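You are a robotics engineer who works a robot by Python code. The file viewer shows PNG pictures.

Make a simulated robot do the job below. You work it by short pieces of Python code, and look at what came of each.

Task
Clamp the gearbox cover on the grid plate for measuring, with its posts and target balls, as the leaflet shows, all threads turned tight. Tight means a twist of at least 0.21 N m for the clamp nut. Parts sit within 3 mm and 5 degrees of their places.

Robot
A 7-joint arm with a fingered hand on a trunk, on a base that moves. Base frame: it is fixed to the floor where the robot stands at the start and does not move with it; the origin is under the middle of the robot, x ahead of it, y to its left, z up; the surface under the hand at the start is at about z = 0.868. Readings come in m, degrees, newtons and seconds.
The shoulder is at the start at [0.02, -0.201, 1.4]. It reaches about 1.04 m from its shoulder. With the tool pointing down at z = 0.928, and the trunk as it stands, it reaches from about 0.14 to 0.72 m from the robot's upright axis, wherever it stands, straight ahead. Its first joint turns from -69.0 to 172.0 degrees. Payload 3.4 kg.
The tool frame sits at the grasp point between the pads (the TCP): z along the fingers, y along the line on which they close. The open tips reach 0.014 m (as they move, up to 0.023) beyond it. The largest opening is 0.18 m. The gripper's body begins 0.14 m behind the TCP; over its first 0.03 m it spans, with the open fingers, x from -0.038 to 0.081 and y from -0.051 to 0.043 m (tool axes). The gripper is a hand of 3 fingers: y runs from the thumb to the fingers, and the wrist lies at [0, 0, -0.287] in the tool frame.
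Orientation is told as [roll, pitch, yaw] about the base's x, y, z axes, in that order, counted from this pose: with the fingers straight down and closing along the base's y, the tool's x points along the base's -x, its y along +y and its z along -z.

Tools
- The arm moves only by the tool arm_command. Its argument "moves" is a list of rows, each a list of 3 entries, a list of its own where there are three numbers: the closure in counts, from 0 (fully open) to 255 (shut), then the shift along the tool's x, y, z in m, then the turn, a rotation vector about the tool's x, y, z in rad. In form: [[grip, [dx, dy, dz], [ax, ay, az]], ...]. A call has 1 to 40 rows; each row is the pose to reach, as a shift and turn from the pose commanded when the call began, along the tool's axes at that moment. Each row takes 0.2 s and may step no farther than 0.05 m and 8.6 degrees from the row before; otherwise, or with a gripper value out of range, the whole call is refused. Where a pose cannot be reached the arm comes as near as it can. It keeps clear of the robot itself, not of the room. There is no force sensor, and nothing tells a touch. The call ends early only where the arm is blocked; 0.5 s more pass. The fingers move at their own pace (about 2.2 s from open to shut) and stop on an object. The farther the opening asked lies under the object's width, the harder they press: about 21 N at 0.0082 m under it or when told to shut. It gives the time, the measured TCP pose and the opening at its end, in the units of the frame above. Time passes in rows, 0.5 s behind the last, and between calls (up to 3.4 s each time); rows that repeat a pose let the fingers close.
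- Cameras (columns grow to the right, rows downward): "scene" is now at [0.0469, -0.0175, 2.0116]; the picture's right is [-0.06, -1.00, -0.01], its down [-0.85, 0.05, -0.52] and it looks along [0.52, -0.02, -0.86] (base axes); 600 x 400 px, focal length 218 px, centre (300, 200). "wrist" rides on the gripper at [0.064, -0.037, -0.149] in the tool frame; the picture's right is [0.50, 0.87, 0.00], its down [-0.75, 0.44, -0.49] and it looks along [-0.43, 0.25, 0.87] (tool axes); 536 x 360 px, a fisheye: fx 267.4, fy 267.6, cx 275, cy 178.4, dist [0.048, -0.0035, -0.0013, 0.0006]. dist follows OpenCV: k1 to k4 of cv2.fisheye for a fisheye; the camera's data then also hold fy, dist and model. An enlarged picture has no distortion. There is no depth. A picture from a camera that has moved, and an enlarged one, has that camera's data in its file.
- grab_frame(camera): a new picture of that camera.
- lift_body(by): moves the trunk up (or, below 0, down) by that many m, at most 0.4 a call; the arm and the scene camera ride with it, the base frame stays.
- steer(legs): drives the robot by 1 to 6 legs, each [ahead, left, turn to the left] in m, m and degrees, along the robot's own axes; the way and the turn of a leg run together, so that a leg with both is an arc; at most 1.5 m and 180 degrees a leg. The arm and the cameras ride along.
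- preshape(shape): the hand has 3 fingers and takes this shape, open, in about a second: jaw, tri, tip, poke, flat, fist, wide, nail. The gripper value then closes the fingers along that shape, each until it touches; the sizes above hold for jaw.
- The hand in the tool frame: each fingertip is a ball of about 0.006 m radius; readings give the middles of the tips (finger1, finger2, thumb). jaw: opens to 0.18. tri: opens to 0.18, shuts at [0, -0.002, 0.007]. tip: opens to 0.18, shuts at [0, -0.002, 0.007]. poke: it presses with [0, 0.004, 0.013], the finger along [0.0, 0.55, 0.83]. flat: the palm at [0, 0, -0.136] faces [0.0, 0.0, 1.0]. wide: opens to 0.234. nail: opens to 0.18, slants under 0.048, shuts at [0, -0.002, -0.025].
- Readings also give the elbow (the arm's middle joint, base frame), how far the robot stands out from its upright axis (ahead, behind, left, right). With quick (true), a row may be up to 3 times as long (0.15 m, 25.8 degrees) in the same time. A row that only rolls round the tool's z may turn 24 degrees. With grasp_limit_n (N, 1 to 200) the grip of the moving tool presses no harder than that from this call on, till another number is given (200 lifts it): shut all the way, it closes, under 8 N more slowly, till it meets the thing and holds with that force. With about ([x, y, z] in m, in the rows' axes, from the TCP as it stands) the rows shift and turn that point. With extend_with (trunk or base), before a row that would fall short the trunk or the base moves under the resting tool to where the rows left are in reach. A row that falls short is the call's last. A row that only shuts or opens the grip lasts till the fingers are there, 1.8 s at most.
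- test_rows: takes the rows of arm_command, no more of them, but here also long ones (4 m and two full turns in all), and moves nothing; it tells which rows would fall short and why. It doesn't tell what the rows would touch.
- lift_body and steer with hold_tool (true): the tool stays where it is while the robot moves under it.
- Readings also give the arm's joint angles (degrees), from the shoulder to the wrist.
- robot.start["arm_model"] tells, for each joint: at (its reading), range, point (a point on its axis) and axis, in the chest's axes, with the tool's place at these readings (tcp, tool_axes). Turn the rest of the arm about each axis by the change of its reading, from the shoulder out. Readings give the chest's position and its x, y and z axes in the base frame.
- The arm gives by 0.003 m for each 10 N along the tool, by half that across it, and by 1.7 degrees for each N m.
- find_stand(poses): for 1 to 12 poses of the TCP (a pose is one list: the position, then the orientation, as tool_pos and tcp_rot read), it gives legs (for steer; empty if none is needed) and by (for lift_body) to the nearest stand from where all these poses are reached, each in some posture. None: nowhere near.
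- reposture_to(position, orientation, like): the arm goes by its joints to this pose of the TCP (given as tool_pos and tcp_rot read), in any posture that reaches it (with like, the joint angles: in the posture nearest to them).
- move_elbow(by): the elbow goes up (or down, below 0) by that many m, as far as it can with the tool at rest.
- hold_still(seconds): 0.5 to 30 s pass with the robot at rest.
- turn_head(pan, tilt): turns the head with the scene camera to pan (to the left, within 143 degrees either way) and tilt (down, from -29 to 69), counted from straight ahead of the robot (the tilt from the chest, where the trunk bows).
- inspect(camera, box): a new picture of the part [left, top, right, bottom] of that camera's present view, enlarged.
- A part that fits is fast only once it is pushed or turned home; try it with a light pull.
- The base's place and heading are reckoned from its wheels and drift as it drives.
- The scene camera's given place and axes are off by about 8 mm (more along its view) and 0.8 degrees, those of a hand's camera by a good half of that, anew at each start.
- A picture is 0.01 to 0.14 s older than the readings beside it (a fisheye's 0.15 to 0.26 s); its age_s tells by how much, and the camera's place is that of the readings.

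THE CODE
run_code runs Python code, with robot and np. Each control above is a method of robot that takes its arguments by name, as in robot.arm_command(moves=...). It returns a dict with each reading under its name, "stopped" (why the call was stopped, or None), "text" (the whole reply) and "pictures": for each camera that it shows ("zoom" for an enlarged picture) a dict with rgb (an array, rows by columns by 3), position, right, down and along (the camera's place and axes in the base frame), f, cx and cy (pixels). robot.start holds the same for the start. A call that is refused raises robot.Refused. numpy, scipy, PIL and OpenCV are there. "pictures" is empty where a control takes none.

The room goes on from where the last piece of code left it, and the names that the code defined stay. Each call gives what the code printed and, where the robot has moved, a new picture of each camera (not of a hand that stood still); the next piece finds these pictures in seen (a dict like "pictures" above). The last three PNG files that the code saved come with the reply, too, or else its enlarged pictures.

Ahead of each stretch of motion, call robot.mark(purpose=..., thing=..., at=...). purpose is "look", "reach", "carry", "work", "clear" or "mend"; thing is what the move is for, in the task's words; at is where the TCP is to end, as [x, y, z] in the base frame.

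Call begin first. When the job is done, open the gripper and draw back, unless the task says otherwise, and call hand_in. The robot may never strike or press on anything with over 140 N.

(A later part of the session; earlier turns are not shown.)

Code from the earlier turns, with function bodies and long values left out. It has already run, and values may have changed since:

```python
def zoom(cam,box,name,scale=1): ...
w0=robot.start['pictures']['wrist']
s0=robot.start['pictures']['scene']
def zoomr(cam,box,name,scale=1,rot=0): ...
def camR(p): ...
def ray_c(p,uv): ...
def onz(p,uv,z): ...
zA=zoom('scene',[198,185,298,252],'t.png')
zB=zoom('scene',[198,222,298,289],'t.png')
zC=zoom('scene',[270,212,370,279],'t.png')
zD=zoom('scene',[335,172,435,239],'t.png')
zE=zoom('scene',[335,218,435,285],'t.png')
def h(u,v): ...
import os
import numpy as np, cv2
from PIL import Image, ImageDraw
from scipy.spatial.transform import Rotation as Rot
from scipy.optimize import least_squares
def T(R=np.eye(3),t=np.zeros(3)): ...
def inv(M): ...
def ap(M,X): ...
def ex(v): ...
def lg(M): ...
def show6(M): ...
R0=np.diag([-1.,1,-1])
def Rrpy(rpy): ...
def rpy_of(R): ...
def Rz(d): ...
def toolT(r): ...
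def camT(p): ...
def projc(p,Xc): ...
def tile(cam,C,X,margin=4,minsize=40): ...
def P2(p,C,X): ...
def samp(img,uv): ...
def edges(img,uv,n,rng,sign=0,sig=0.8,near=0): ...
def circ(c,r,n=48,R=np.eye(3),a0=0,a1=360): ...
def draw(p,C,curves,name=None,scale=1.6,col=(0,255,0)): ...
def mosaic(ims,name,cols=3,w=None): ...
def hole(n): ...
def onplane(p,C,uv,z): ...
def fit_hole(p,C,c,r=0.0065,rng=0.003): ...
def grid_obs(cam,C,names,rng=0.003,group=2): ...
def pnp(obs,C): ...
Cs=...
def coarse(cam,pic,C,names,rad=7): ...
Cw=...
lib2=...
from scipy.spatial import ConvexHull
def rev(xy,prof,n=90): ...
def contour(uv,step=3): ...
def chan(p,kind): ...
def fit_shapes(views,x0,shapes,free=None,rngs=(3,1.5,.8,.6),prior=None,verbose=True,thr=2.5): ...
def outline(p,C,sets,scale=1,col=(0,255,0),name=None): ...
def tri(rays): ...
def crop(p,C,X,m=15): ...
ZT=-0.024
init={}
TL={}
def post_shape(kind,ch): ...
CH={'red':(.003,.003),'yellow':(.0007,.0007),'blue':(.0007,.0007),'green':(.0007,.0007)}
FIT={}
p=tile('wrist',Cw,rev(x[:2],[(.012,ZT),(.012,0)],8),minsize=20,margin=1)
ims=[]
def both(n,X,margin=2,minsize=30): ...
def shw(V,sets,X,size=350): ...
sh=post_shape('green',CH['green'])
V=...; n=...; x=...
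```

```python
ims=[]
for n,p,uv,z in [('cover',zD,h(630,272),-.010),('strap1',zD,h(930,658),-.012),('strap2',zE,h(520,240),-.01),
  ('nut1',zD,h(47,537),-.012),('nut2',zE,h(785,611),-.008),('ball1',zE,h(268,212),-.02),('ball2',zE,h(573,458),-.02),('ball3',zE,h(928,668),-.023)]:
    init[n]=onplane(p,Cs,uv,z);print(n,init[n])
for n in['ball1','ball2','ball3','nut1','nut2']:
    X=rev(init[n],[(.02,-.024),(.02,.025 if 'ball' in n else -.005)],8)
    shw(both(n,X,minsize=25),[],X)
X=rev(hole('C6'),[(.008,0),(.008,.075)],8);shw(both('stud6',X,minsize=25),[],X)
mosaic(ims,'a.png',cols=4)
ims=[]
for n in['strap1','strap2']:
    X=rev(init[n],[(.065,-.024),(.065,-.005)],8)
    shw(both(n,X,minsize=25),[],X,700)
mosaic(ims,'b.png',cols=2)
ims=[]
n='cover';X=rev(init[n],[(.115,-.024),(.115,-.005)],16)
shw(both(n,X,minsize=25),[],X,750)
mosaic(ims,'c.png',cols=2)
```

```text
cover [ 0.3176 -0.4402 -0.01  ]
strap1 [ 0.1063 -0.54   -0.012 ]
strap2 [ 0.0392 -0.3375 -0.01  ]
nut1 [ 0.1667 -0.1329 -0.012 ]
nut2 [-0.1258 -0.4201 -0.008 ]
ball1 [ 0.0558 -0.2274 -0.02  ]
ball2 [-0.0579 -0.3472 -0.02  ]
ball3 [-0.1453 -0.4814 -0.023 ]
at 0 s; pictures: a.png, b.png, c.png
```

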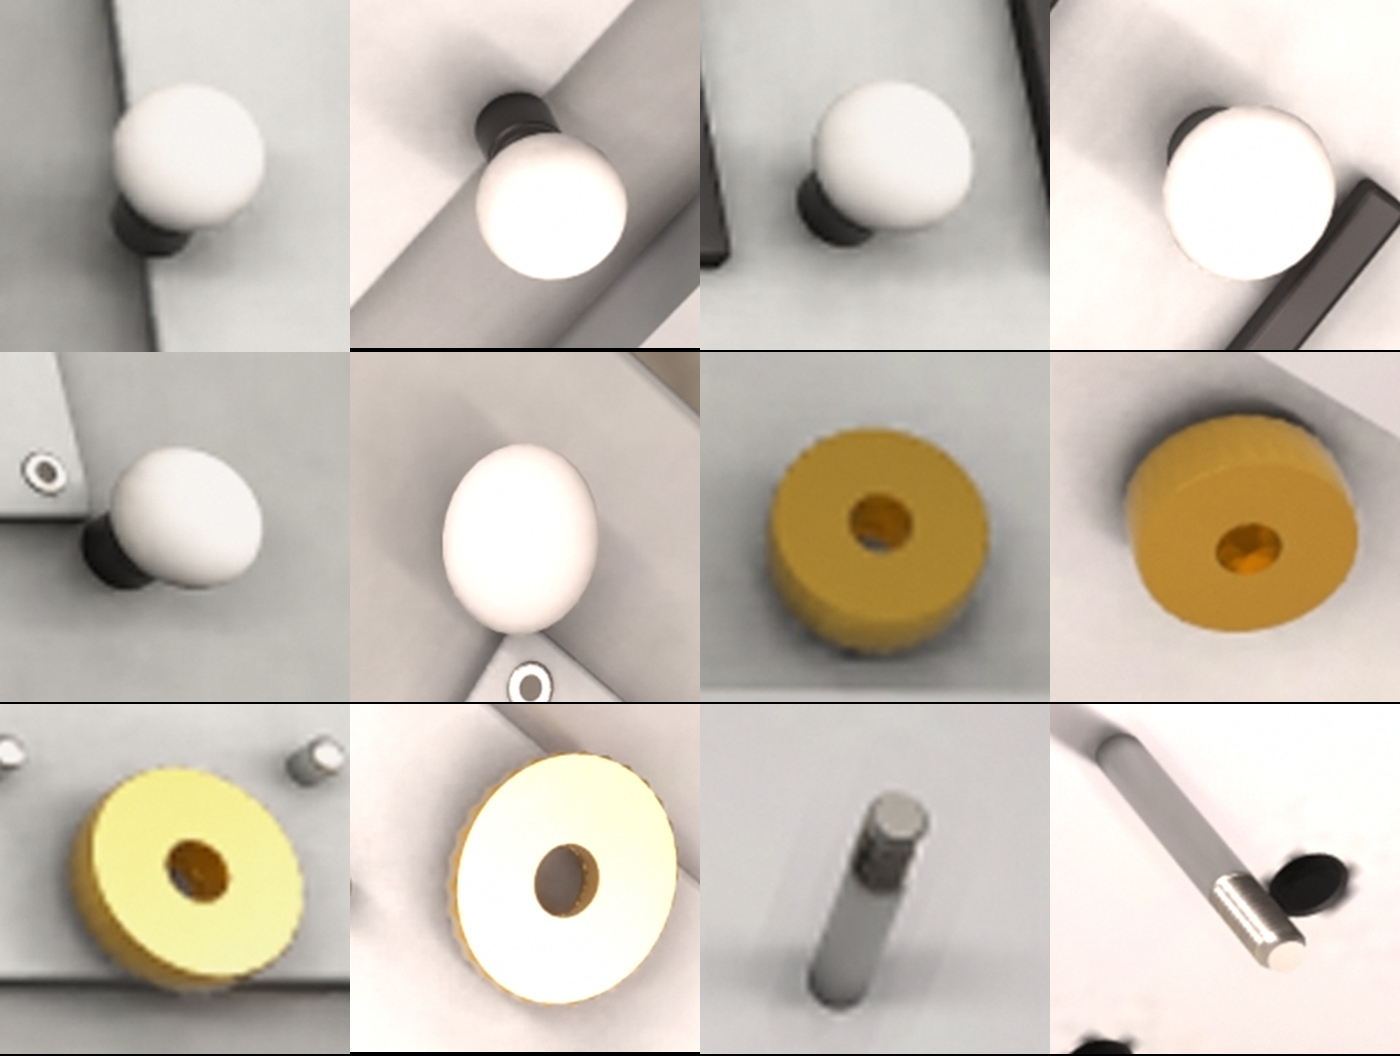

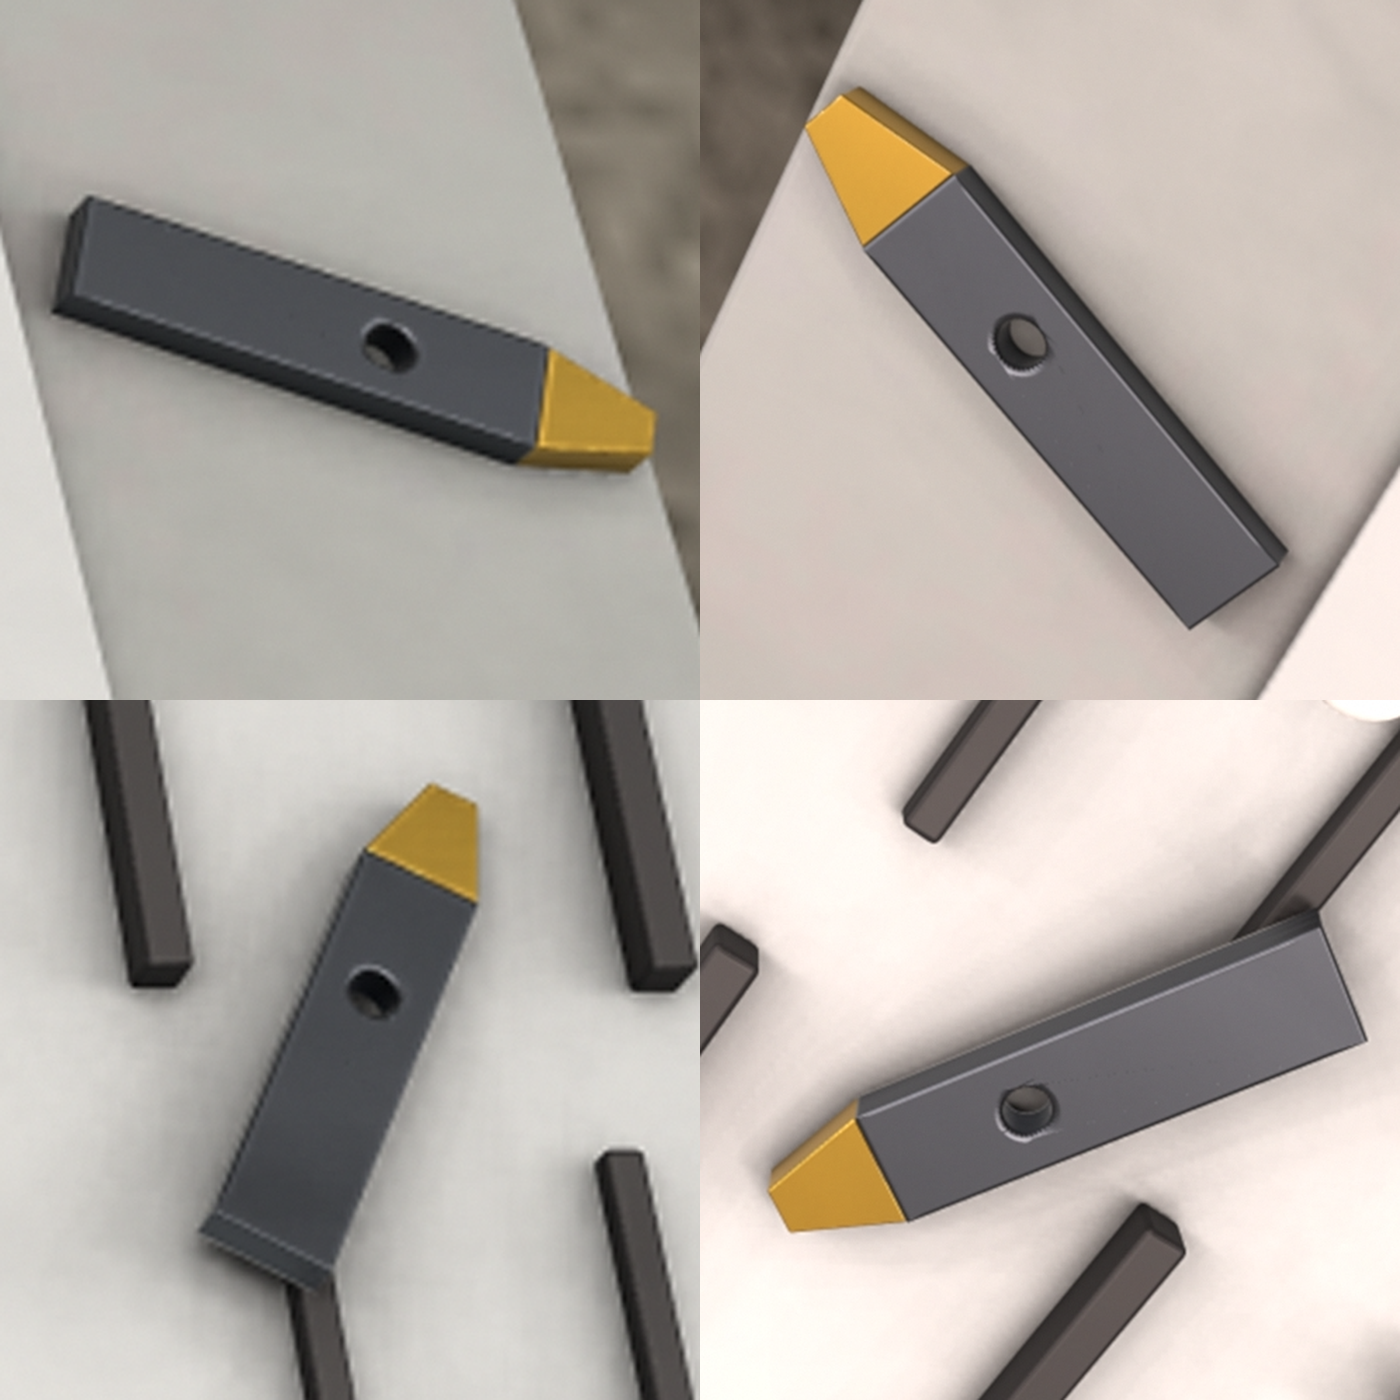

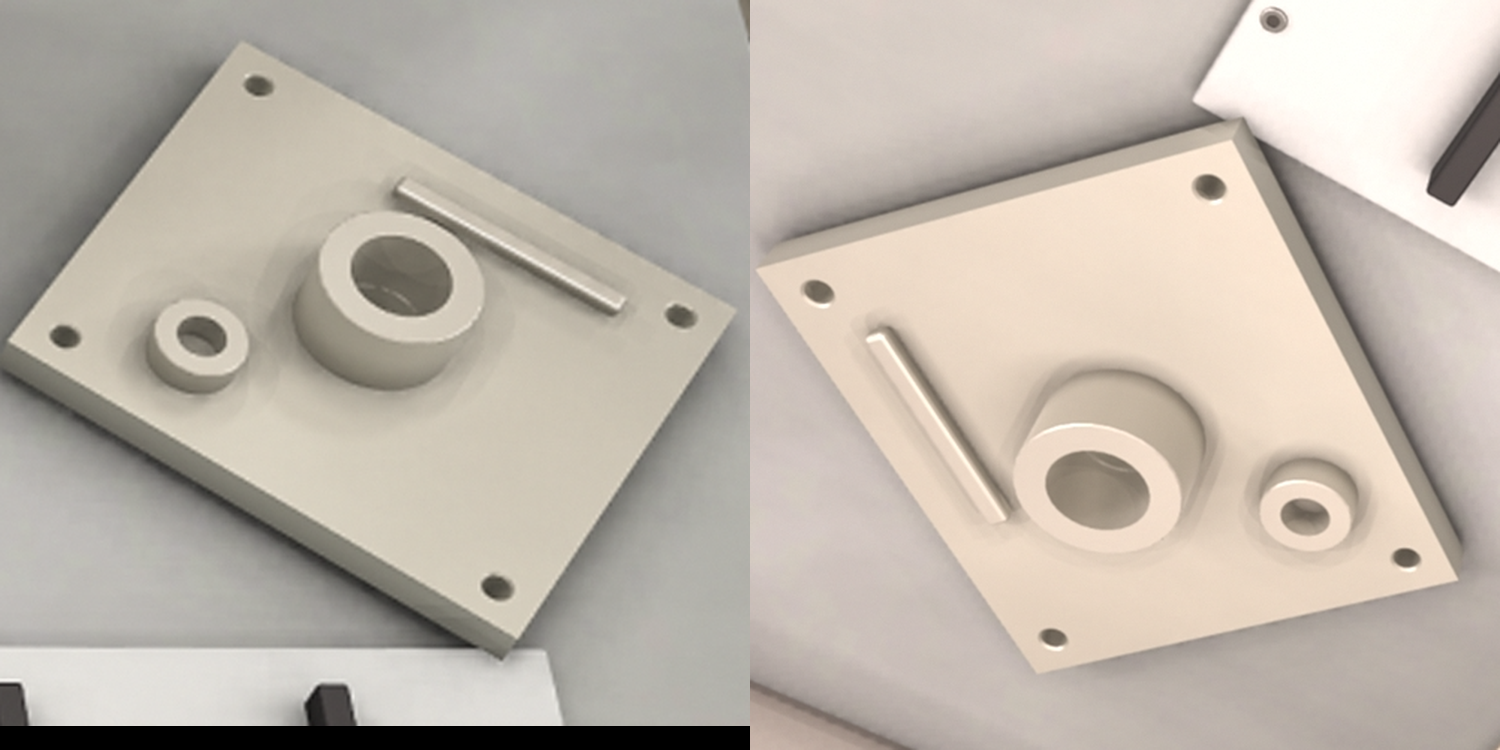

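```python
def cr(n,X,size):
    out=[]
    for cam,C in(('scene',Cs),('wrist',Cw)):
        q=crop(TL[n,cam],C,X,5);out.append((q,C,size/q['rgb'].shape[1]))
    return out
def trc(cv,a,b):
    return tri([(cv[0][0],cv[0][1],np.array(a)/cv[0][2]),(cv[1][0],cv[1][1],np.array(b)/cv[1][2])])
cv=cr('cover',rev(init['cover'],[(.115,-.024),(.115,-.005)],16),750)
cp={}
for k,a,b in[('c_rib_r',(737,310),(757-750,270)),('c_tray',(515,639),(1232-750,140)),('c_small',(9,341),(1457-750,579)),('c_far',(241,41),(1037-750,673)),
  ('h_rib',(681,315),(819-750,292)),('h_tray',(497,587),(1209-750,187)),('h_small',(65,336),(1406-750,558)),('h_far',(258,85),(1053-750,638)),
  ('boss',(402,275),(1097-750,489)),('sboss',(201,335),(1305-750,516)),('c_tray_bot',(502,659),(1243-750,118)),('ribend',(620,303),(876-750,338))]:
    cp[k],e=trc(cv,a,b);print(k,cp[k]*1e3,e)
print([np.linalg.norm(cp[a]-cp[b]) for a,b in[('c_rib_r','c_tray'),('c_tray','c_small'),('c_small','c_far'),('c_far','c_rib_r')]])
sp={}
cv=cr('strap1',rev(init['strap1'],[(.065,-.024),(.065,-.005)],8),700)
for k,a,b in[('t1',(91,196),(1190-700,629)),('t2',(74,297),(1279-700,565)),('n1',(551,348),(864-700,246)),('n2',(538,448),(953-700,175)),('e1',(654,413),(806-700,127)),('e2',(651,455),(843-700,96)),('hole',(390,346),(1021-700,345)),('t2b',(53,312),(1288-700,551))]:
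    sp['s1',k],e=trc(cv,a,b);print(k,sp['s1',k]*1e3,e)
cv=cr('strap2',rev(init['strap2'],[(.065,-.024),(.065,-.005)],8),700)
for k,a,b in[('t1',(217,1211-700),(1366-700,1041-700)),('t2',(336,1269-700),(1322-700,925-700)),('n1',(367,850-700),(907-700,1221-700)),('n2',(476,903-700),(860-700,1117-700)),('e1',(433,784-700),(791-700,1231-700)),('e2',(478,804-700),(770-700,1191-700)),('hole',(376,993-700),(1028-700,1111-700))]:
    sp['s2',k],e=trc(cv,a,b);print(k,sp['s2',k]*1e3,e)
def sph(c,r,n=400):
    i=np.arange(n)+.5;ph=np.arccos(1-2*i/n);th=np.pi*(1+5**.5)*i
    return np.array(c)+r*np.c_[np.cos(th)*np.sin(ph),np.sin(th)*np.sin(ph),np.cos(ph)]
for n,a,b in[('ball1',(189,157),(552-350,206)),('ball2',(894-700,155),(1250-1050,193)),('ball3',(187,517-352),(520-350,539-352))]:
    cv=cr(n,rev(init[n],[(.02,-.024),(.02,.025)],8),350);X,e=trc(cv,a,b)
    FIT[n]=fit_shapes([(TL[n,'scene'],Cs),(TL[n,'wrist'],Cw)],[*X,.0125],lambda x:[(sph(x[:3],x[3],1500),'dark')],rngs=(1.2,.8,.6))
for n,a,b in[('nut1',(881-700,523-352),(1248-1050,548-352)),('nut2',(197,871-704),(567-350,880-704))]:
    cv=cr(n,rev(init[n],[(.02,-.024),(.02,-.005)],8),350);X,e=trc(cv,a,b);print(n,X*1e3,e)
    FIT[n]=fit_shapes([(TL[n,'scene'],Cs),(TL[n,'wrist'],Cw)],[X[0],X[1],.015,X[2]-.01,X[2]],post_shape('yellow',(.0005,.0005)),rngs=(2,1.2,.8,.6))
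cv=cr('stud6',rev(hole('C6'),[(.008,0),(.008,.075)],8),350);print('stud top',trc(cv,(898-700,818-704),(1285-1050,956-704)))
```

```text
c_rib_r [ 329.4797 -557.729    -3.6579] [0.07, 0.07]
c_tray [ 206.3346 -459.5026   -1.3867] [0.02, 0.02]
c_small [ 316.4362 -319.8016   -3.7874] [0.05, 0.05]
c_far [ 441.189  -418.0238   -8.6008] [0.15, 0.15]
h_rib [ 327.8636 -539.5583   -4.7763] [0.22, 0.22]
h_tray [ 224.7969 -457.8776   -1.8296] [0.13, 0.13]
h_small [ 318.7015 -338.3924   -4.3724] [0.14, 0.14]
h_far [ 422.4133 -420.3516   -8.2342] [0.1, 0.1]
boss [ 324.7704 -439.2949   23.1579] [0.23, 0.23]
sboss [ 311.626  -377.7023    7.5259] [0.25, 0.25]
c_tray_bot [ 205.4468 -459.5544  -13.374 ] [0.14, 0.14]
ribend [ 329.2348 -518.2056    0.5787] [0.01, 0.01]
[np.float64(0.15753826069929394), np.float64(0.177888958384676), np.float64(0.15885221130246113), np.float64(0.1789439147106143)]
t1 [ 137.8389 -493.51    -11.1281] [0.02, 0.02]
t2 [ 115.4202 -485.0346  -11.3176] [0.23, 0.23]
n1 [ 104.5227 -579.0796  -11.4979] [0.07, 0.07]
n2 [  82.9239 -570.7442  -11.5996] [0.18, 0.18]
e1 [  91.1347 -596.9533  -13.1236] [0.03, 0.03]
e2 [  81.7463 -593.3311  -12.2321] [0.09, 0.09]
hole [ 104.8413 -546.7206  -11.6564] [0.04, 0.04]
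t2b [ 116.2832 -484.9031  -21.5077] [0.05, 0.05]
t1 [  -3.3311 -298.5943    7.2952] [0.0, 0.0]
t2 [ -15.2824 -319.4423    7.921 ] [0.31, 0.31]
n1 [  75.848  -343.6432   -1.8765] [0.03, 0.03]
n2 [  63.9821 -363.4118   -1.691 ] [0.47, 0.47]
e1 [  91.0907 -360.2194   -3.999 ] [0.11, 0.11]
e2 [  86.4668 -368.3867   -3.6218] [0.24, 0.24]
hole [  43.9628 -339.1033    1.2385] [0.07, 0.07]
 fit [  53.72 -226.52   15.21   12.32] [(150, 0.15), (151, 0.07)]
 fit [ -58.77 -345.68   15.12   12.39] [(150, 0.21), (104, 0.07)]
 fit [-144.61 -481.22    7.07   12.3 ] [(154, 0.14), (156, 0.1)]
nut1 [ 164.2963 -132.5575   -8.2911] [0.1, 0.1]
 fit [ 164.15 -132.56   14.34  -18.5    -7.62] [(171, 0.11), (186, 0.04)]
nut2 [-128.035  -417.2911    0.0368] [0.13, 0.13]
 fit [-128.2  -417.04   14.64   -8.53    1.35] [(192, 0.11), (175, 0.15)]
stud top (array([ 0.0001, -0.0999,  0.0613]), [0.06, 0.06])
at 0 s; pictures: none, as the robot has not moved
```

```python
B_P=T(Rz(-4.2),[0.4435,-0.118,0.8905])
POS={n:np.array([*FIT[n][:2]]) for n in FIT}
POS['cover']=cp['boss'][:2];POS['strap1']=sp['s1','hole'][:2];POS['strap2']=sp['s2','hole'][:2]
for n in POS: print(n,POS[n],ap(B_P,[*POS[n],0])[:2])
def pose(xy,z,yaw=0): return [*np.round(ap(B_P,[*xy[:2],z]),4).tolist(),0,0,yaw]
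def fs(L):
    try:
        r=robot.find_stand(poses=L);print(r['text'])
    except Exception as e: print('ERR',e)
fs([pose(POS[n],.02) for n in['blue1','blue2','blue3','blue4','red_far','red1','red2','yel1']]+[pose(hole('B5'),.02),pose(hole('E5'),.12)])
fs([pose(POS[n],.0) for n in['cover','strap1','ball3','green1','yel1','yel2']]+[pose(hole('A6'),.05),pose(hole('E1'),.12)])
fs([pose(POS[n],.0) for n in['cover','strap1','ball3','blue2','blue4','red_far','yel1']]+[pose(hole('A6'),.05)])
am=robot.start['arm_model']
Q0=np.radians(am['at']);AX=np.array(am['axis']);AX/=np.linalg.norm(AX,axis=1)[:,None];PT=np.array(am['point']);LIM=np.radians(am['range'])
M0=T(camR(dict(zip(['right','down','along'],am['tool_axes']))),am['tcp'])
def fk(q,allp=False):
    M=np.eye(4);ps=[];axs=[]
    for i in range(7):
        ps.append(ap(M,PT[i]));axs.append(M[:3,:3]@AX[i])
        R=Rot.from_rotvec(AX[i]*(q[i]-Q0[i])).as_matrix();M=M@T(R,PT[i]-R@PT[i])
    return (M@M0,np.array(ps),np.array(axs)) if allp else M@M0
def ik(M,q,n=60):
    q=q.copy()
    for _ in range(n):
        F,ps,axs=fk(q,True);e=np.r_[M[:3,3]-F[:3,3],0.3*Rot.from_matrix(M[:3,:3]@F[:3,:3].T).as_rotvec()]
        if np.linalg.norm(e)<1e-5:break
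        J=np.vstack([np.cross(axs,F[:3,3]-ps).T,0.3*axs.T]);dq=J.T@np.linalg.solve(J@J.T+1e-4*np.eye(6),e)
        q=np.clip(q+dq*min(1,.2/abs(dq).max()),LIM[:,0],LIM[:,1])
    return q,np.linalg.norm(e)
```

```text
red1 [0.2034 0.0409] [ 0.6493 -0.0921]
red2 [0.2198 0.2197] [0.6788 0.0851]
yel2 [0.1903 0.2764] [0.6535 0.1438]
yel1 [0.2992 0.3038] [0.7641 0.163 ]
blue3 [-0.1437  0.4068] [0.33   0.2982]
blue1 [-0.0615  0.5116] [0.4196 0.3967]
blue2 [-0.1473  0.5323] [0.3355 0.4236]
blue4 [-0.1669  0.117 ] [0.2856 0.0109]
red_far [0.2016 0.5646] [0.6859 0.4304]
green1 [0.0595 0.3672] [0.5297 0.2438]
green2 [0.0595 0.3123] [0.5257 0.1891]
green3 [0.0596 0.2573] [0.5218 0.1342]
ball1 [ 0.0537 -0.2265] [ 0.4805 -0.3478]
ball2 [-0.0588 -0.3457] [ 0.3596 -0.4585]
ball3 [-0.1446 -0.4812] [ 0.264  -0.5873]
nut1 [ 0.1641 -0.1326] [ 0.5975 -0.2622]
nut2 [-0.1282 -0.417 ] [ 0.2851 -0.5245]
cover [ 0.3248 -0.4393] [ 0.7352 -0.5799]
strap1 [ 0.1048 -0.5467] [ 0.508  -0.6709]
strap2 [ 0.044  -0.3391] [ 0.4625 -0.4594]
legs: [[0.075, 0.3, 0.0], [0.0, 0.0, 30.0]]
by: 0.0
legs: [[0.15, -0.075, 0.0], [0.0, 0.0, 90.0]]
by: -0.3
legs: None
by: None
at 0 s; pictures: scene, wrist
```

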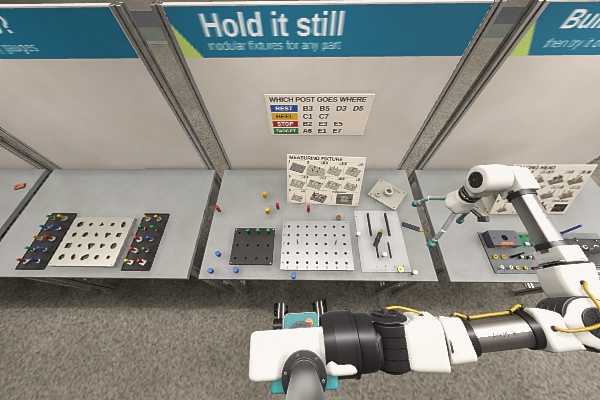

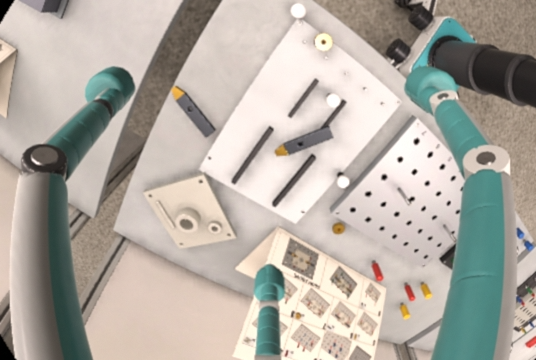

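```python
zl=zoom('scene',[190,260,450,400],'a.png',2.2)
zl2=zoom('wrist',[370,0,536,130],'b.png',1.8)
CH0=T(np.eye(3),[0.0031,-0.0097-.0065,1.3991-.004]);CH0[:3,:3]=camR(dict(zip(['right','down','along'],robot.start['chest axes'])))
def reach(stand,X,dz=0,yaw=0,q=Q0):
    Bm=T(Rz(stand[2]),[stand[0],stand[1],dz])@CH0
    M=inv(Bm)@T(Rrpy([0,0,yaw]),X)
    F=fk(q);qq=q
    for s in np.linspace(0.1,1,10):
        Mi=M.copy();Mi[:3,3]=F[:3,3]*(1-s)+M[:3,3]*s
        qq,e=ik(Mi,qq,30)
    F,ps,_=fk(qq,True)
    return np.degrees(qq).round(0),round(e*1e3,1),ap(Bm,ps[3]).round(2)
for st in[(0.06,0.26,0),(0.06,0.15,20)]:
    print(st)
    for n in['blue1','blue2','blue3','blue4','red_far','red1','red2','yel1','B5','E5']:
        xy=POS[n] if n in POS else hole(n)[:2]
        print('  ',n,*reach(st,ap(B_P,[*xy,.02])))
for st in[(0.09,-0.03,0),(0.08,-0.06,20)]:
    print(st)
    for n in['cover','strap1','ball3','nut2','green1','yel1','yel2','A6','C2','E1']:
        xy=POS[n] if n in POS else hole(n)[:2]
        print('  ',n,*reach(st,ap(B_P,[*xy,.0])))
```

```text
(0.06, 0.26, 0)
   blue1 [-66. 147.  61. 109. -96.  61. 172.] 349.4 [ 0.4  -0.13  1.52]
   blue2 [  39.    1.  -72.  101. -140.  109.  172.] 0.0 [0.33 0.08 1.1 ]
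   blue3 [  31.   18.  -62.  118. -141.  113.  165.] 0.0 [ 0.28 -0.04  1.08]
   blue4 [  13.   72.  -46.  136. -125.   82.  148.] 0.0 [ 0.14 -0.31  1.26]
   red_far [-66. 147.  51.  72. -67.  51. 152.] 476.6 [ 0.4  -0.14  1.51]
   red1 [-66. 147.  10.  73. -31.  37.  89.] 85.4 [ 0.39 -0.15  1.5 ]
   red2 [-66. 147.  30.  72. -50.  44. 116.] 195.2 [ 0.4  -0.14  1.5 ]
   yel1 [-66. 147.  34.  59. -45.  49. 114.] 329.7 [ 0.4  -0.14  1.51]
   B5 [  13.   86.  -42.  110. -104.   65.  115.] 0.0 [ 0.12 -0.33  1.35]
   E5 [-66. 126.  17.  85. -62.  40. 100.] 8.2 [ 0.31 -0.25  1.46]
(0.06, 0.15, 20)
   blue1 [-66. 147.  56. 101. -90.  56. 172.] 323.6 [ 0.51 -0.11  1.52]
   blue2 [-66. 147.  65. 109. -95.  67. 172.] 391.7 [ 0.51 -0.1   1.52]
   blue3 [ -66.  147.   63.  119. -100.   70.  172.] 335.9 [ 0.51 -0.1   1.52]
   blue4 [  -2.   64.  -36.  144. -136.   92.  172.] 8.9 [ 0.28 -0.35  1.21]
   red_far [-66. 147.  44.  64. -56.  50. 153.] 414.5 [ 0.51 -0.11  1.51]
   red1 [-66. 125.  18.  87. -66.  40. 122.] 4.9 [ 0.47 -0.25  1.46]
   red2 [-66. 147.  18.  81. -48.  37. 129.] 81.5 [ 0.51 -0.12  1.5 ]
   yel1 [-66. 147.  24.  62. -38.  46. 121.] 217.8 [ 0.51 -0.12  1.5 ]
   B5 [  19.  101.  -64.  127. -111.   48.  147.] 0.0 [ 0.28 -0.4   1.44]
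   E5 [ 12.  88. -42. 104. -99.  62. 127.] 0.0 [ 0.31 -0.39  1.37]
(0.09, -0.03, 0)
   cover [-66. 147. -13.  47.  13.  49.  49.] 247.9 [ 0.42 -0.45  1.5 ]
   strap1 [  17.   73.  -29.   65. -100.   73.   73.] 0.0 [ 0.17 -0.6   1.28]
   ball3 [ 27. 108. -85. 107. -86.  32.  87.] 0.0 [ 0.07 -0.61  1.48]
   nut2 [ 22. 105. -75. 114. -99.  37. 106.] 0.0 [ 0.09 -0.62  1.46]
   green1 [-66. 147.  61.  95. -90.  57. 172.] 498.1 [ 0.43 -0.42  1.52]
   yel1 [-66. 147.  50.  66. -63.  49. 148.] 540.7 [ 0.43 -0.43  1.51]
   yel2 [-66. 147.  52.  81. -74.  49. 163.] 460.0 [ 0.43 -0.43  1.51]
   A6 [  15.   55.  -46.  133. -133.   95.  150.] 0.0 [ 0.19 -0.54  1.17]
   C2 [  31.   19.  -53.  108. -142.  109.  150.] 0.0 [ 0.32 -0.34  1.09]
   E1 [-66. 147.  49.  96. -84.  47. 170.] 310.4 [ 0.43 -0.43  1.51]
(0.08, -0.06, 20)
   cover [  28.   65.  -23.   44. -111.   79.   76.] 0.0 [ 0.39 -0.53  1.26]
   strap1 [ 34. 103. -92.  78. -56.  39.  68.] 0.0 [ 0.27 -0.62  1.44]
   ball3 [  46.  123. -121.  112.  -84.   18.   87.] 0.0 [ 0.15 -0.61  1.51]
   nut2 [  35.  118. -107.  120. -108.   21.  121.] 0.0 [ 0.2  -0.61  1.51]
   green1 [-66. 147.  49.  86. -77.  47. 172.] 382.5 [ 0.53 -0.32  1.51]
   yel1 [-66. 147.  37.  58. -47.  48. 140.] 407.0 [ 0.53 -0.32  1.51]
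   yel2 [-66. 147.  42.  75. -63.  46. 158.] 328.7 [ 0.53 -0.32  1.51]
   A6 [   8.   69.  -47.  139. -133.   83.  172.] 1.4 [ 0.33 -0.56  1.24]
   C2 [  26.   32.  -45.  114. -138.  107.  163.] 0.0 [ 0.39 -0.36  1.1 ]
   E1 [-66. 147.  38.  96. -79.  41. 172.] 184.5 [ 0.53 -0.32  1.51]
at 0 s; pictures: a.png, b.png
```

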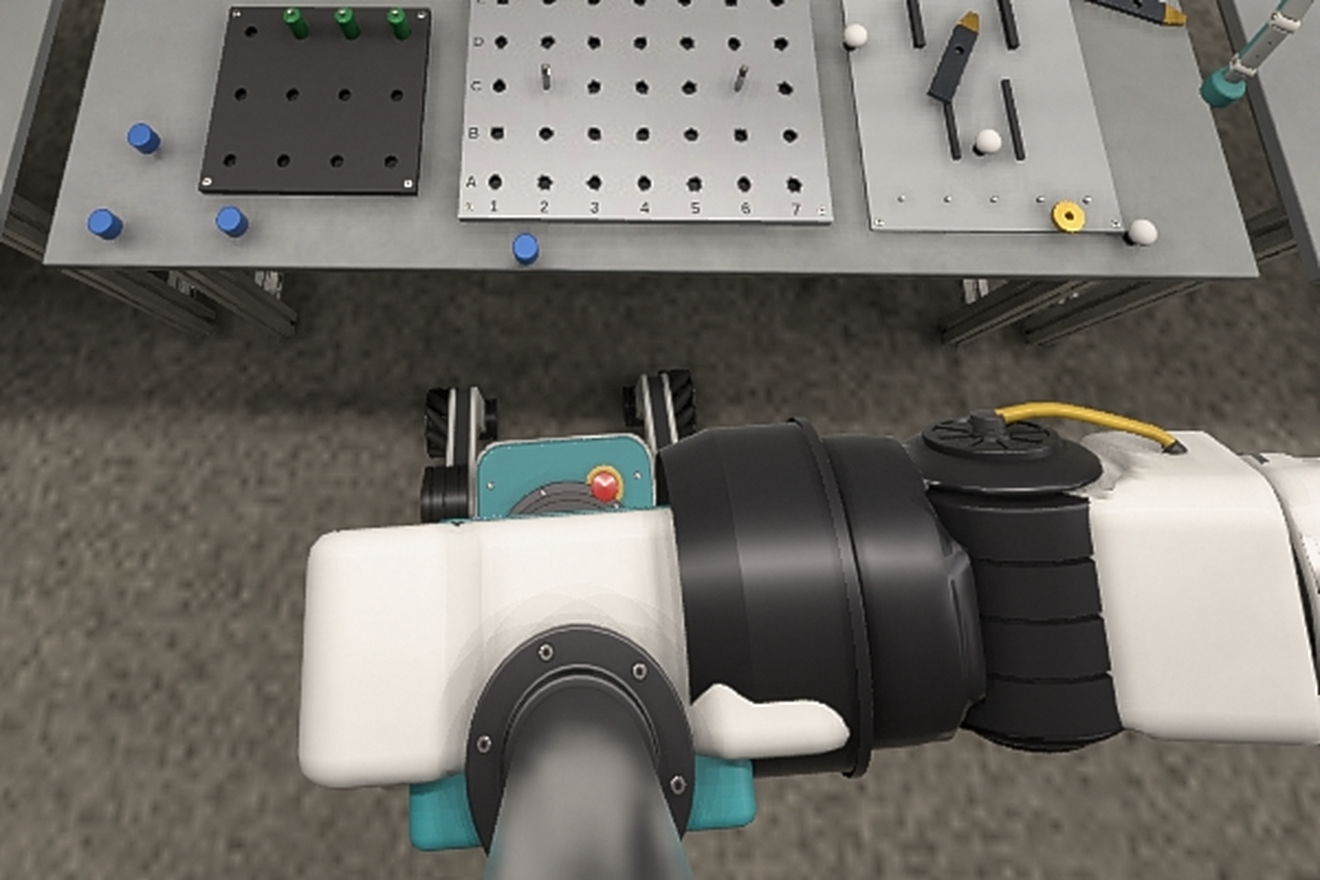

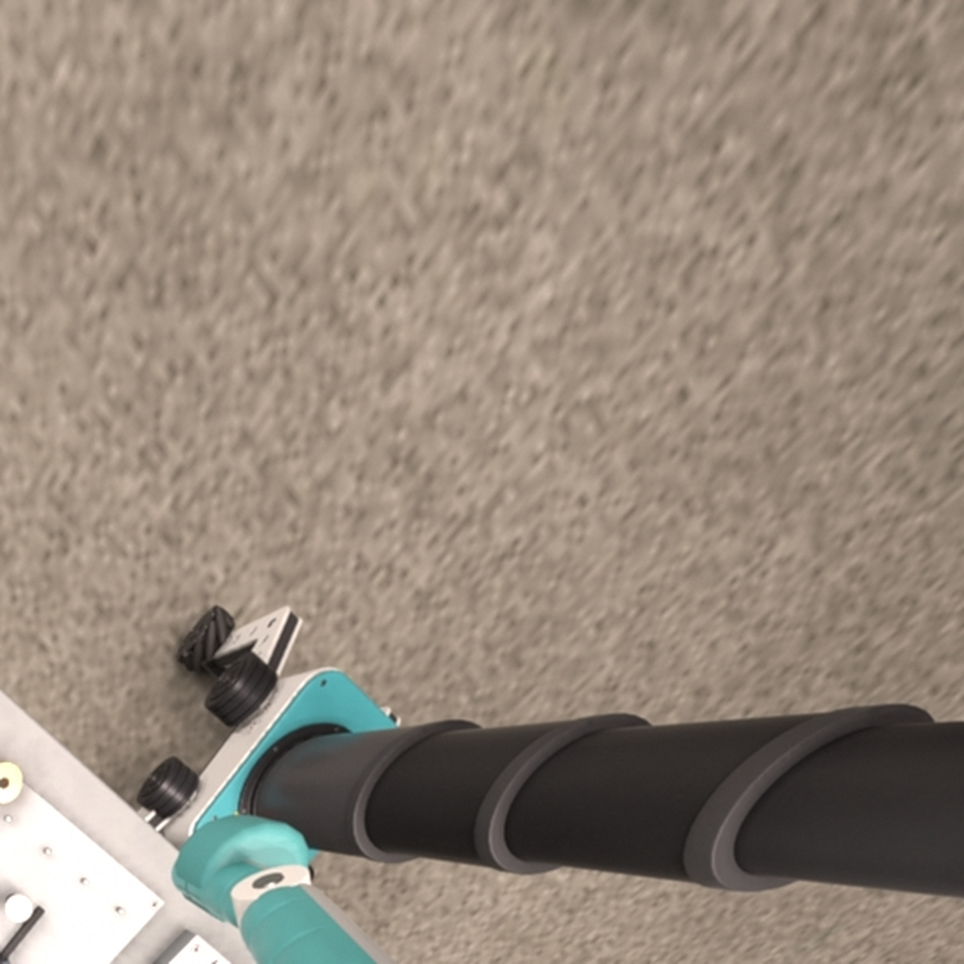

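```python
CsB=B_P@Cs
for uv in[(212,335),(297,333),(945,345),(1025,343)]: print('leg',onplane(zl,CsB,np.array(uv)/2.2,0))
for uv in[(425,390),(697,372)]: print('wheel',onplane(zl,CsB,np.array(uv)/2.2,.06))
for uv in[(45,264),(1258,276)]: print('table corner',onplane(zl,CsB,np.array(uv)/2.2,.869),onplane(zl,Cs,np.array(uv)/2.2,-.0215))
zt=zoom('scene',[195,140,445,290],'a.png',2)
# leaflet corners from both cameras
for a,b in[((365.3,157.5),None)]: pass
for uv in[(287.2,202.7),(357.8,206.6)]: print('leaflet foot',onplane(s0,Cs,uv,-.0215))
def ik2(M,q0,qref,w=0.02):
    def res(q):
        F=fk(q);return np.r_[(M[:3,3]-F[:3,3])*100,30*Rot.from_matrix(M[:3,:3]@F[:3,:3].T).as_rotvec(),w*(q-qref)*[0,1,0,0,0,0,0]]
    s=least_squares(res,np.clip(q0,LIM[:,0]+1e-3,LIM[:,1]-1e-3),bounds=(LIM[:,0],LIM[:,1]));return s.x,np.linalg.norm(s.fun[:6])/100
QN=np.radians([30,55,-40,90,-120,85,120])
def reach(stand,X,dz=0,yaw=0,q=QN):
    Bm=T(Rz(stand[2]),[stand[0],stand[1],dz])@CH0
    qq,e=ik2(inv(Bm)@T(Rrpy([0,0,yaw]),X),q,QN)
    F,ps,_=fk(qq,True)
    return np.degrees(qq).round(0),round(e*1e3,1),ap(Bm,ps[3]).round(2)
for st in[(0.06,0.26,0),(0.04,0.22,25)]:
    print(st)
    for n in['blue1','blue2','blue3','blue4','red_far','red1','red2','yel1','B5','E5']:
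        xy=POS[n] if n in POS else hole(n)[:2]
        print('  ',n,*reach(st,ap(B_P,[*xy,.02]),yaw=60))
for st in[(0.09,-0.03,0),(0.07,-0.04,25)]:
    print(st)
    for n in['cover','strap1','ball3','nut2','green1','yel1','yel2','A6','C2','E1']:
        xy=POS[n] if n in POS else hole(n)[:2]
        print('  ',n,*reach(st,ap(B_P,[*xy,.0]),yaw=60))
```

```text
leg [0.3655 0.5742 0.    ]
leg [0.3597 0.4303 0.    ]
leg [ 0.2733 -0.6557  0.    ]
leg [ 0.2681 -0.7894  0.    ]
wheel [0.2525 0.2065 0.06  ]
wheel [ 0.2518 -0.2308  0.06  ]
table corner [0.3082 0.4897 0.869 ] [-0.1794  0.5962 -0.0215]
table corner [ 0.222  -0.7002  0.869 ] [-0.1783 -0.5969 -0.0215]
leaflet foot [ 0.2654  0.1689 -0.0215]
leaflet foot [ 0.2408 -0.2535 -0.0215]
(0.06, 0.26, 0)
   blue1 [  59.    7.  -85.   92. -120.   92.  113.] 0.0 [0.41 0.04 1.2 ]
   blue2 [  52.    2.  -83.   99. -128.   99.  121.] 0.0 [0.39 0.07 1.16]
   blue3 [  51.   21.  -83.  116. -126.   98.  120.] 0.0 [ 0.37 -0.06  1.17]
   blue4 [ -15.   55.  -10.  137. -132.   98.   72.] 0.0 [ 0.05 -0.26  1.17]
   red_far [  69.  -21.  -52.   13. -138.   80.   61.] 0.0 [0.41 0.21 1.29]
   red1 [ 71.  50. -89.  67. -96.  73.  47.] 0.0 [ 0.34 -0.22  1.31]
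   red2 [  72.   32.  -88.   63. -101.   76.   62.] 0.0 [ 0.41 -0.13  1.29]
   yel1 [ 74.  10. -87.  28. -98.  76.  49.] 0.0 [0.45 0.02 1.29]
   B5 [ -17.   55.   13.  111. -124.   96.   40.] 0.0 [ 0.05 -0.27  1.18]
   E5 [  21.   55.  -18.   86. -123.   94.   37.] 0.0 [ 0.19 -0.26  1.19]
(0.04, 0.22, 25)
   blue1 [  63.   26.  -86.   98. -115.   86.  127.] 0.0 [0.5  0.05 1.24]
   blue2 [  59.   18.  -85.  102. -120.   91.  137.] 0.0 [0.48 0.1  1.2 ]
   blue3 [  54.   36.  -83.  121. -122.   92.  138.] 0.0 [ 0.48 -0.03  1.21]
   blue4 [ -58.   77.   14.  144. -132.   72.  108.] 3.0 [ 0.26 -0.32  1.33]
   red_far [  73.   14.  -87.   41. -100.   77.   83.] 0.0 [0.5  0.14 1.29]
   red1 [   3.   55.    8.   85. -126.   96.   46.] 0.0 [ 0.32 -0.23  1.18]
   red2 [  38.   55.  -40.   81. -117.   88.   68.] 0.0 [ 0.42 -0.16  1.22]
   yel1 [ 72.  44. -89.  54. -94.  73.  65.] 0.0 [ 0.51 -0.06  1.3 ]
   B5 [  34.  111.  -88.  119. -100.   37.   69.] 0.0 [ 0.25 -0.32  1.49]
   E5 [ 53.  99. -90.  97. -89.  53.  53.] 0.0 [ 0.29 -0.32  1.41]
(0.09, -0.03, 0)
   cover [  65.   33.   -4.    8. -163.   77.   -3.] 0.0 [ 0.42 -0.44  1.29]
   strap1 [   7.   55.   11.   67. -129.   92.    5.] 0.0 [ 0.17 -0.56  1.19]
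   ball3 [ 35. 108. -90. 107. -88.  35.  28.] 0.0 [ 0.06 -0.61  1.47]
   nut2 [  39.  105.  -88.  115. -101.   42.   45.] 0.0 [ 0.07 -0.62  1.45]
   green1 [  62.  -17.  -83.   50. -120.   84.   97.] 0.0 [ 0.43 -0.1   1.23]
   yel1 [  67.  -23.  -26.    9. -164.   73.   57.] 38.9 [ 0.44 -0.07  1.29]
   yel2 [  68.   -9.  -84.   40. -112.   79.   80.] 0.0 [ 0.46 -0.15  1.26]
   A6 [  15.   55.  -47.  133. -133.   95.   90.] 0.0 [ 0.2  -0.54  1.17]
   C2 [  57.   25.  -84.  105. -121.   89.  108.] 0.0 [ 0.42 -0.37  1.2 ]
   E1 [  64.   16.  -86.   83. -115.   84.   97.] 0.0 [ 0.45 -0.31  1.23]
(0.07, -0.04, 25)
   cover [  16.   55.   25.   43. -143.   90.    5.] 0.0 [ 0.39 -0.48  1.2 ]
   strap1 [  29.  106. -100.   76.  -37.   34.   -6.] 0.0 [ 0.3  -0.58  1.46]
   ball3 [ -20.  114.  -87.  108. -107.  -18.   74.] 0.0 [ 0.37 -0.53  1.51]
   nut2 [   0.  116.  -86.  121. -145.    7.  112.] 0.0 [ 0.33 -0.55  1.53]
   green1 [  67.   11.  -86.   66. -111.   81.  112.] 0.0 [ 0.51 -0.11  1.25]
   yel1 [ 72.   6. -85.  17. -98.  74.  67.] 0.0 [ 0.51 -0.07  1.28]
   yel2 [  69.   23.  -87.   61. -104.   77.   95.] 0.0 [ 0.54 -0.18  1.27]
   A6 [ -35.   55.    2.  141. -137.   91.   94.] 0.0 [ 0.22 -0.55  1.2 ]
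   C2 [  57.   49.  -85.  115. -118.   81.  122.] 0.0 [ 0.5  -0.37  1.25]
   E1 [  64.   43.  -86.   96. -111.   78.  109.] 0.0 [ 0.53 -0.32  1.26]
at 0 s; pictures: a.png
```

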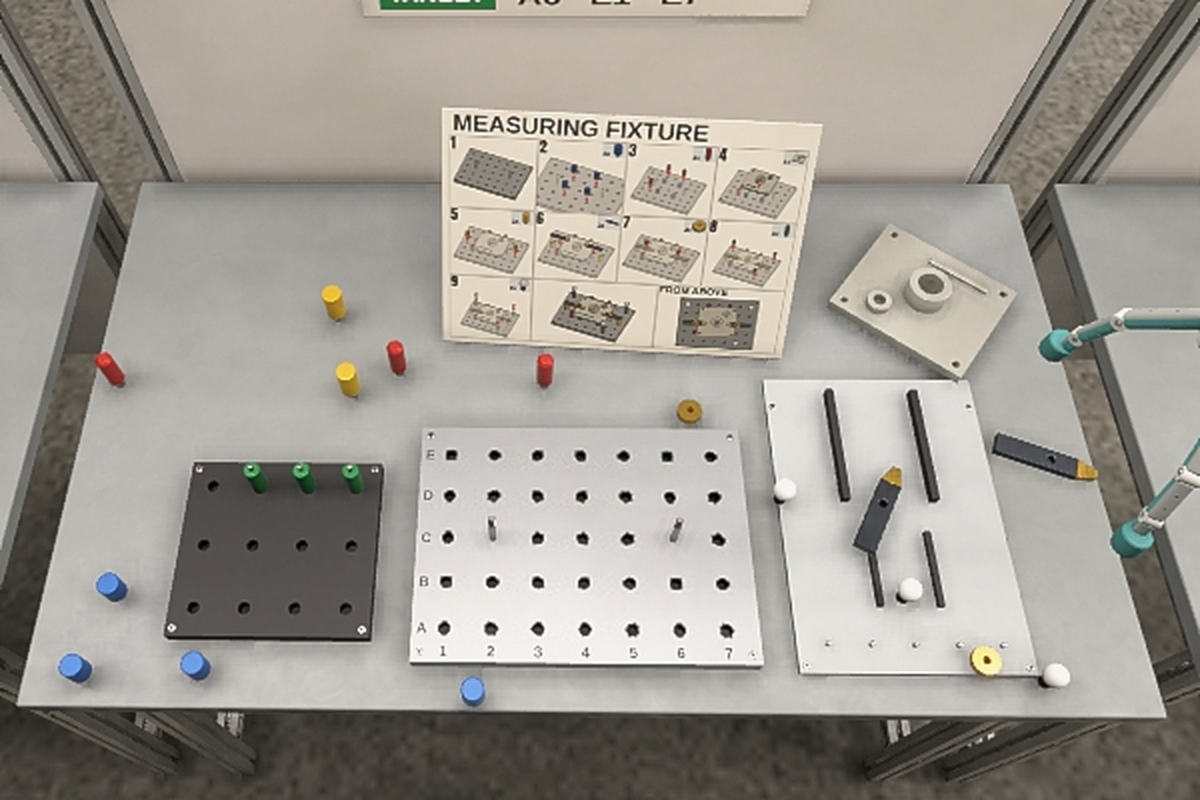

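```python
lib3=r'''
from scipy.spatial.transform import Slerp
from scipy.ndimage import gaussian_filter1d
def cnt(w): return int(round(255*(1-w/0.18)))
def path(way,vmax=0.042,acc=0.014,blend=0.03,wmax=7.5):
    """way: list of (pose4x4, opening counts or None, speed or None); first entry is the start. Returns poses and grips, one a row."""
    P=np.array([w[0][:3,3] for w in way]);Rs=Rot.from_matrix([w[0][:3,:3] for w in way])
    ang=np.degrees((Rs[:-1].inv()*Rs[1:]).magnitude());L=np.maximum(np.linalg.norm(np.diff(P,axis=0),axis=1),1e-5)
    L=np.maximum(L,ang/wmax*vmax*0.999)
    S=np.r_[0,np.cumsum(L)];n=max(200,int(S[-1]/0.0005));s=np.linspace(0,S[-1],n)
    X=np.array([np.interp(s,S,P[:,k]) for k in range(3)]).T
    for i in range(1,len(way)-1):
        b=min(way[i][3] if len(way[i])>3 else blend,L[i-1]*.5,L[i]*.5)
        if b<=0: continue
        m=abs(s-S[i])<b;u=((s[m]-S[i]+b)/(2*b))[:,None]
        A=P[i]+(P[i-1]-P[i])*b/L[i-1];Bq=P[i]+(P[i+1]-P[i])*b/L[i]
        X[m]=(1-u)**2*A+2*u*(1-u)*P[i]+u**2*Bq
    seg=np.clip(np.searchsorted(S,s)-1,0,len(L)-1)
    v=np.array([way[k+1][2] or vmax for k in seg],float);ds=s[1]-s[0];v[0]=v[-1]=min(0.002,v[-1])
    for i in range(1,n): v[i]=min(v[i],np.sqrt(v[i-1]**2+2*acc*ds))
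    for i in range(n-2,-1,-1): v[i]=min(v[i],np.sqrt(v[i+1]**2+2*acc*ds))
    t=np.r_[0,np.cumsum(2*ds/(v[1:]+v[:-1]))];N=max(1,int(np.ceil(t[-1])))
    sr=np.interp(np.arange(1,N+1)*t[-1]/N,t,s);sl=Slerp(S,Rs)
    out=[]
    for a in sr:
        k=min(len(L)-1,max(0,np.searchsorted(S,a-1e-9)-1))
        out.append((T(sl(min(a,S[-1])).as_matrix(),[np.interp(a,s,X[:,j]) for j in range(3)]),way[k+1][1]))
    return out
def to_rows(seq,base):
    rows=[]
    for M,g in seq:
        v=lg(inv(base)@M);rows.append([int(g),np.round(v[:3],6).tolist(),np.round(v[3:],6).tolist()])
    return rows
class St: pass
def run(seq,quiet=False,**kw):
    for i in range(0,len(seq),40):
        part=seq[i:i+40];r=robot.arm_command(moves=to_rows(part,St.cmd),**kw);St.r=r;St.cmd=part[-1][0].copy();St.g=part[-1][1];St.log.append((St.cmd,{k:v for k,v in r.items() if k!='pictures'}))
        if r['stopped']: print('STOPPED',r['text']);St.cmd=toolT(r);return r
    if not quiet: print('t',r['time'],'rows',len(seq),'pos',r['tool_pos'],'rot',r['tcp_rot'],'grip',r['grip_width'],'err(tool mm,deg)',show6(inv(St.cmd)@toolT(r)),'q',r['joint angles'])
    return r
def test(seq):
    base=St.cmd;idx=np.unique(np.linspace(0,len(seq)-1,min(40,len(seq))).round().astype(int))
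    r=robot.test_rows(moves=to_rows([seq[i] for i in idx],base));print(len(seq),'rows:',r['text']);return r
def PP(xy,z,yaw):
    """tool pose in the base frame from a place in the plate's frame; yaw counts in the plate's frame"""
    return B_P@T(Rrpy([0,0,yaw]),[xy[0],xy[1],z])
def here(): return (St.cmd,St.g,None)
def up(M,d): return T(t=[0,0,d])@M
'''
open('lib3.py','w').write(lib3); exec(lib3)
St.cmd=T(R0,robot.start['tool_pos']);St.g=0;St.log=[]
Xn=inv(toolT(robot.start))@camT(w0);Xn[1,3]=-0.037
pz=zoom('wrist',[215,245,325,345],'t.png');os.remove('t.png')
u=np.array([-0.0826,0.0476,0]);rad=np.linalg.norm(u);u/=rad
for uv in[(408,139),(400,168),(400,212),(399,280),(400,352),(400,405)]:
    d=Xn[:3,:3]@ray_c(pz,np.array(uv)/1.5)[0];t=(rad-.006-Xn[:3,3]@u)/(d@u);print(uv,(Xn[:3,3]+t*d)*1e3)
way=[here(),(PP(POS['blue4']+[.05,-.2],.20,30),cnt(.09),None,.1),(PP(POS['blue4'],.10,50),cnt(.05),None),(PP(POS['blue4'],.02,50),cnt(.05),None)]
test(path(way));print(reach((0,0,0),ap(B_P,[*POS['blue4'],.02]),yaw=46))
```

```text
(408, 139) [-79.5112  40.9432  -1.3196]
(400, 168) [-79.9515  40.1791  -5.7833]
(400, 212) [-79.882   40.2997 -12.2446]
(399, 280) [-79.8377  40.3765 -21.5619]
(400, 352) [-79.6843  40.6428 -30.6351]
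(400, 405) [-79.6175  40.7587 -36.8497]
20 rows: every row is in reach
fingertips at the last pose, as now bent (base frame): [[0.192, -0.015, 0.905], [0.308, 0.104, 0.904], [0.353, -0.056, 0.905]]
(array([  53.,   26.,  -83.,  117., -124.,   96.,  132.]), np.float64(0.0), array([ 0.31, -0.35,  1.18]))
at 0 s; pictures: scene, wrist, 119_zoom.png
```

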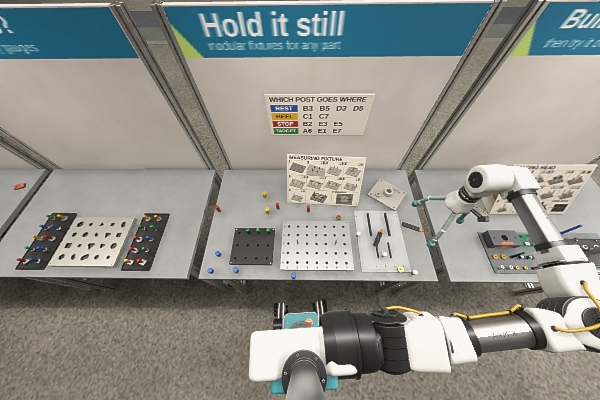

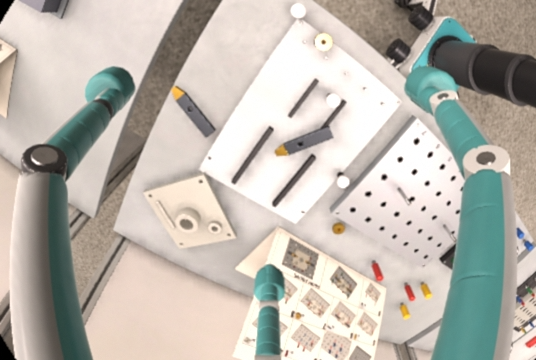

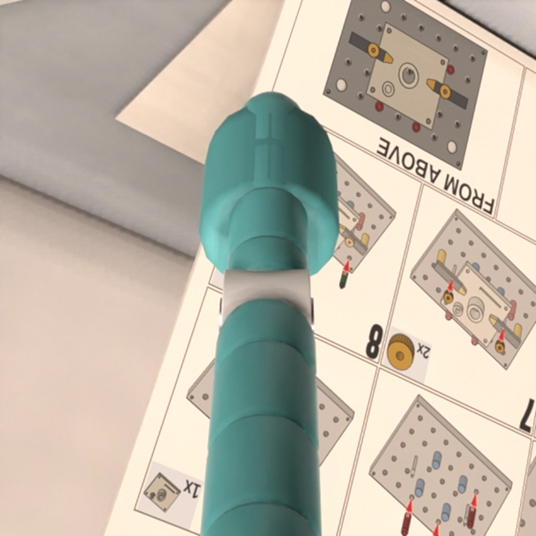

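```python
TP0=inv(B_P)@toolT(robot.start)
ims=[];FV={}
for k,f in enumerate(robot.start['fingertips']):
    c=ap(TP0,np.array(f)*[1.03,1.03,1]+[0,0,-.012]);X=sph(c,.026,60)
    V=both('fing%d'%k,X,minsize=30);FV[k]=V
    shw(V,[sph(ap(TP0,f),.006)],X,450)
mosaic(ims,'a.png',cols=2)
```

```text
at 0 s; pictures: a.png
```

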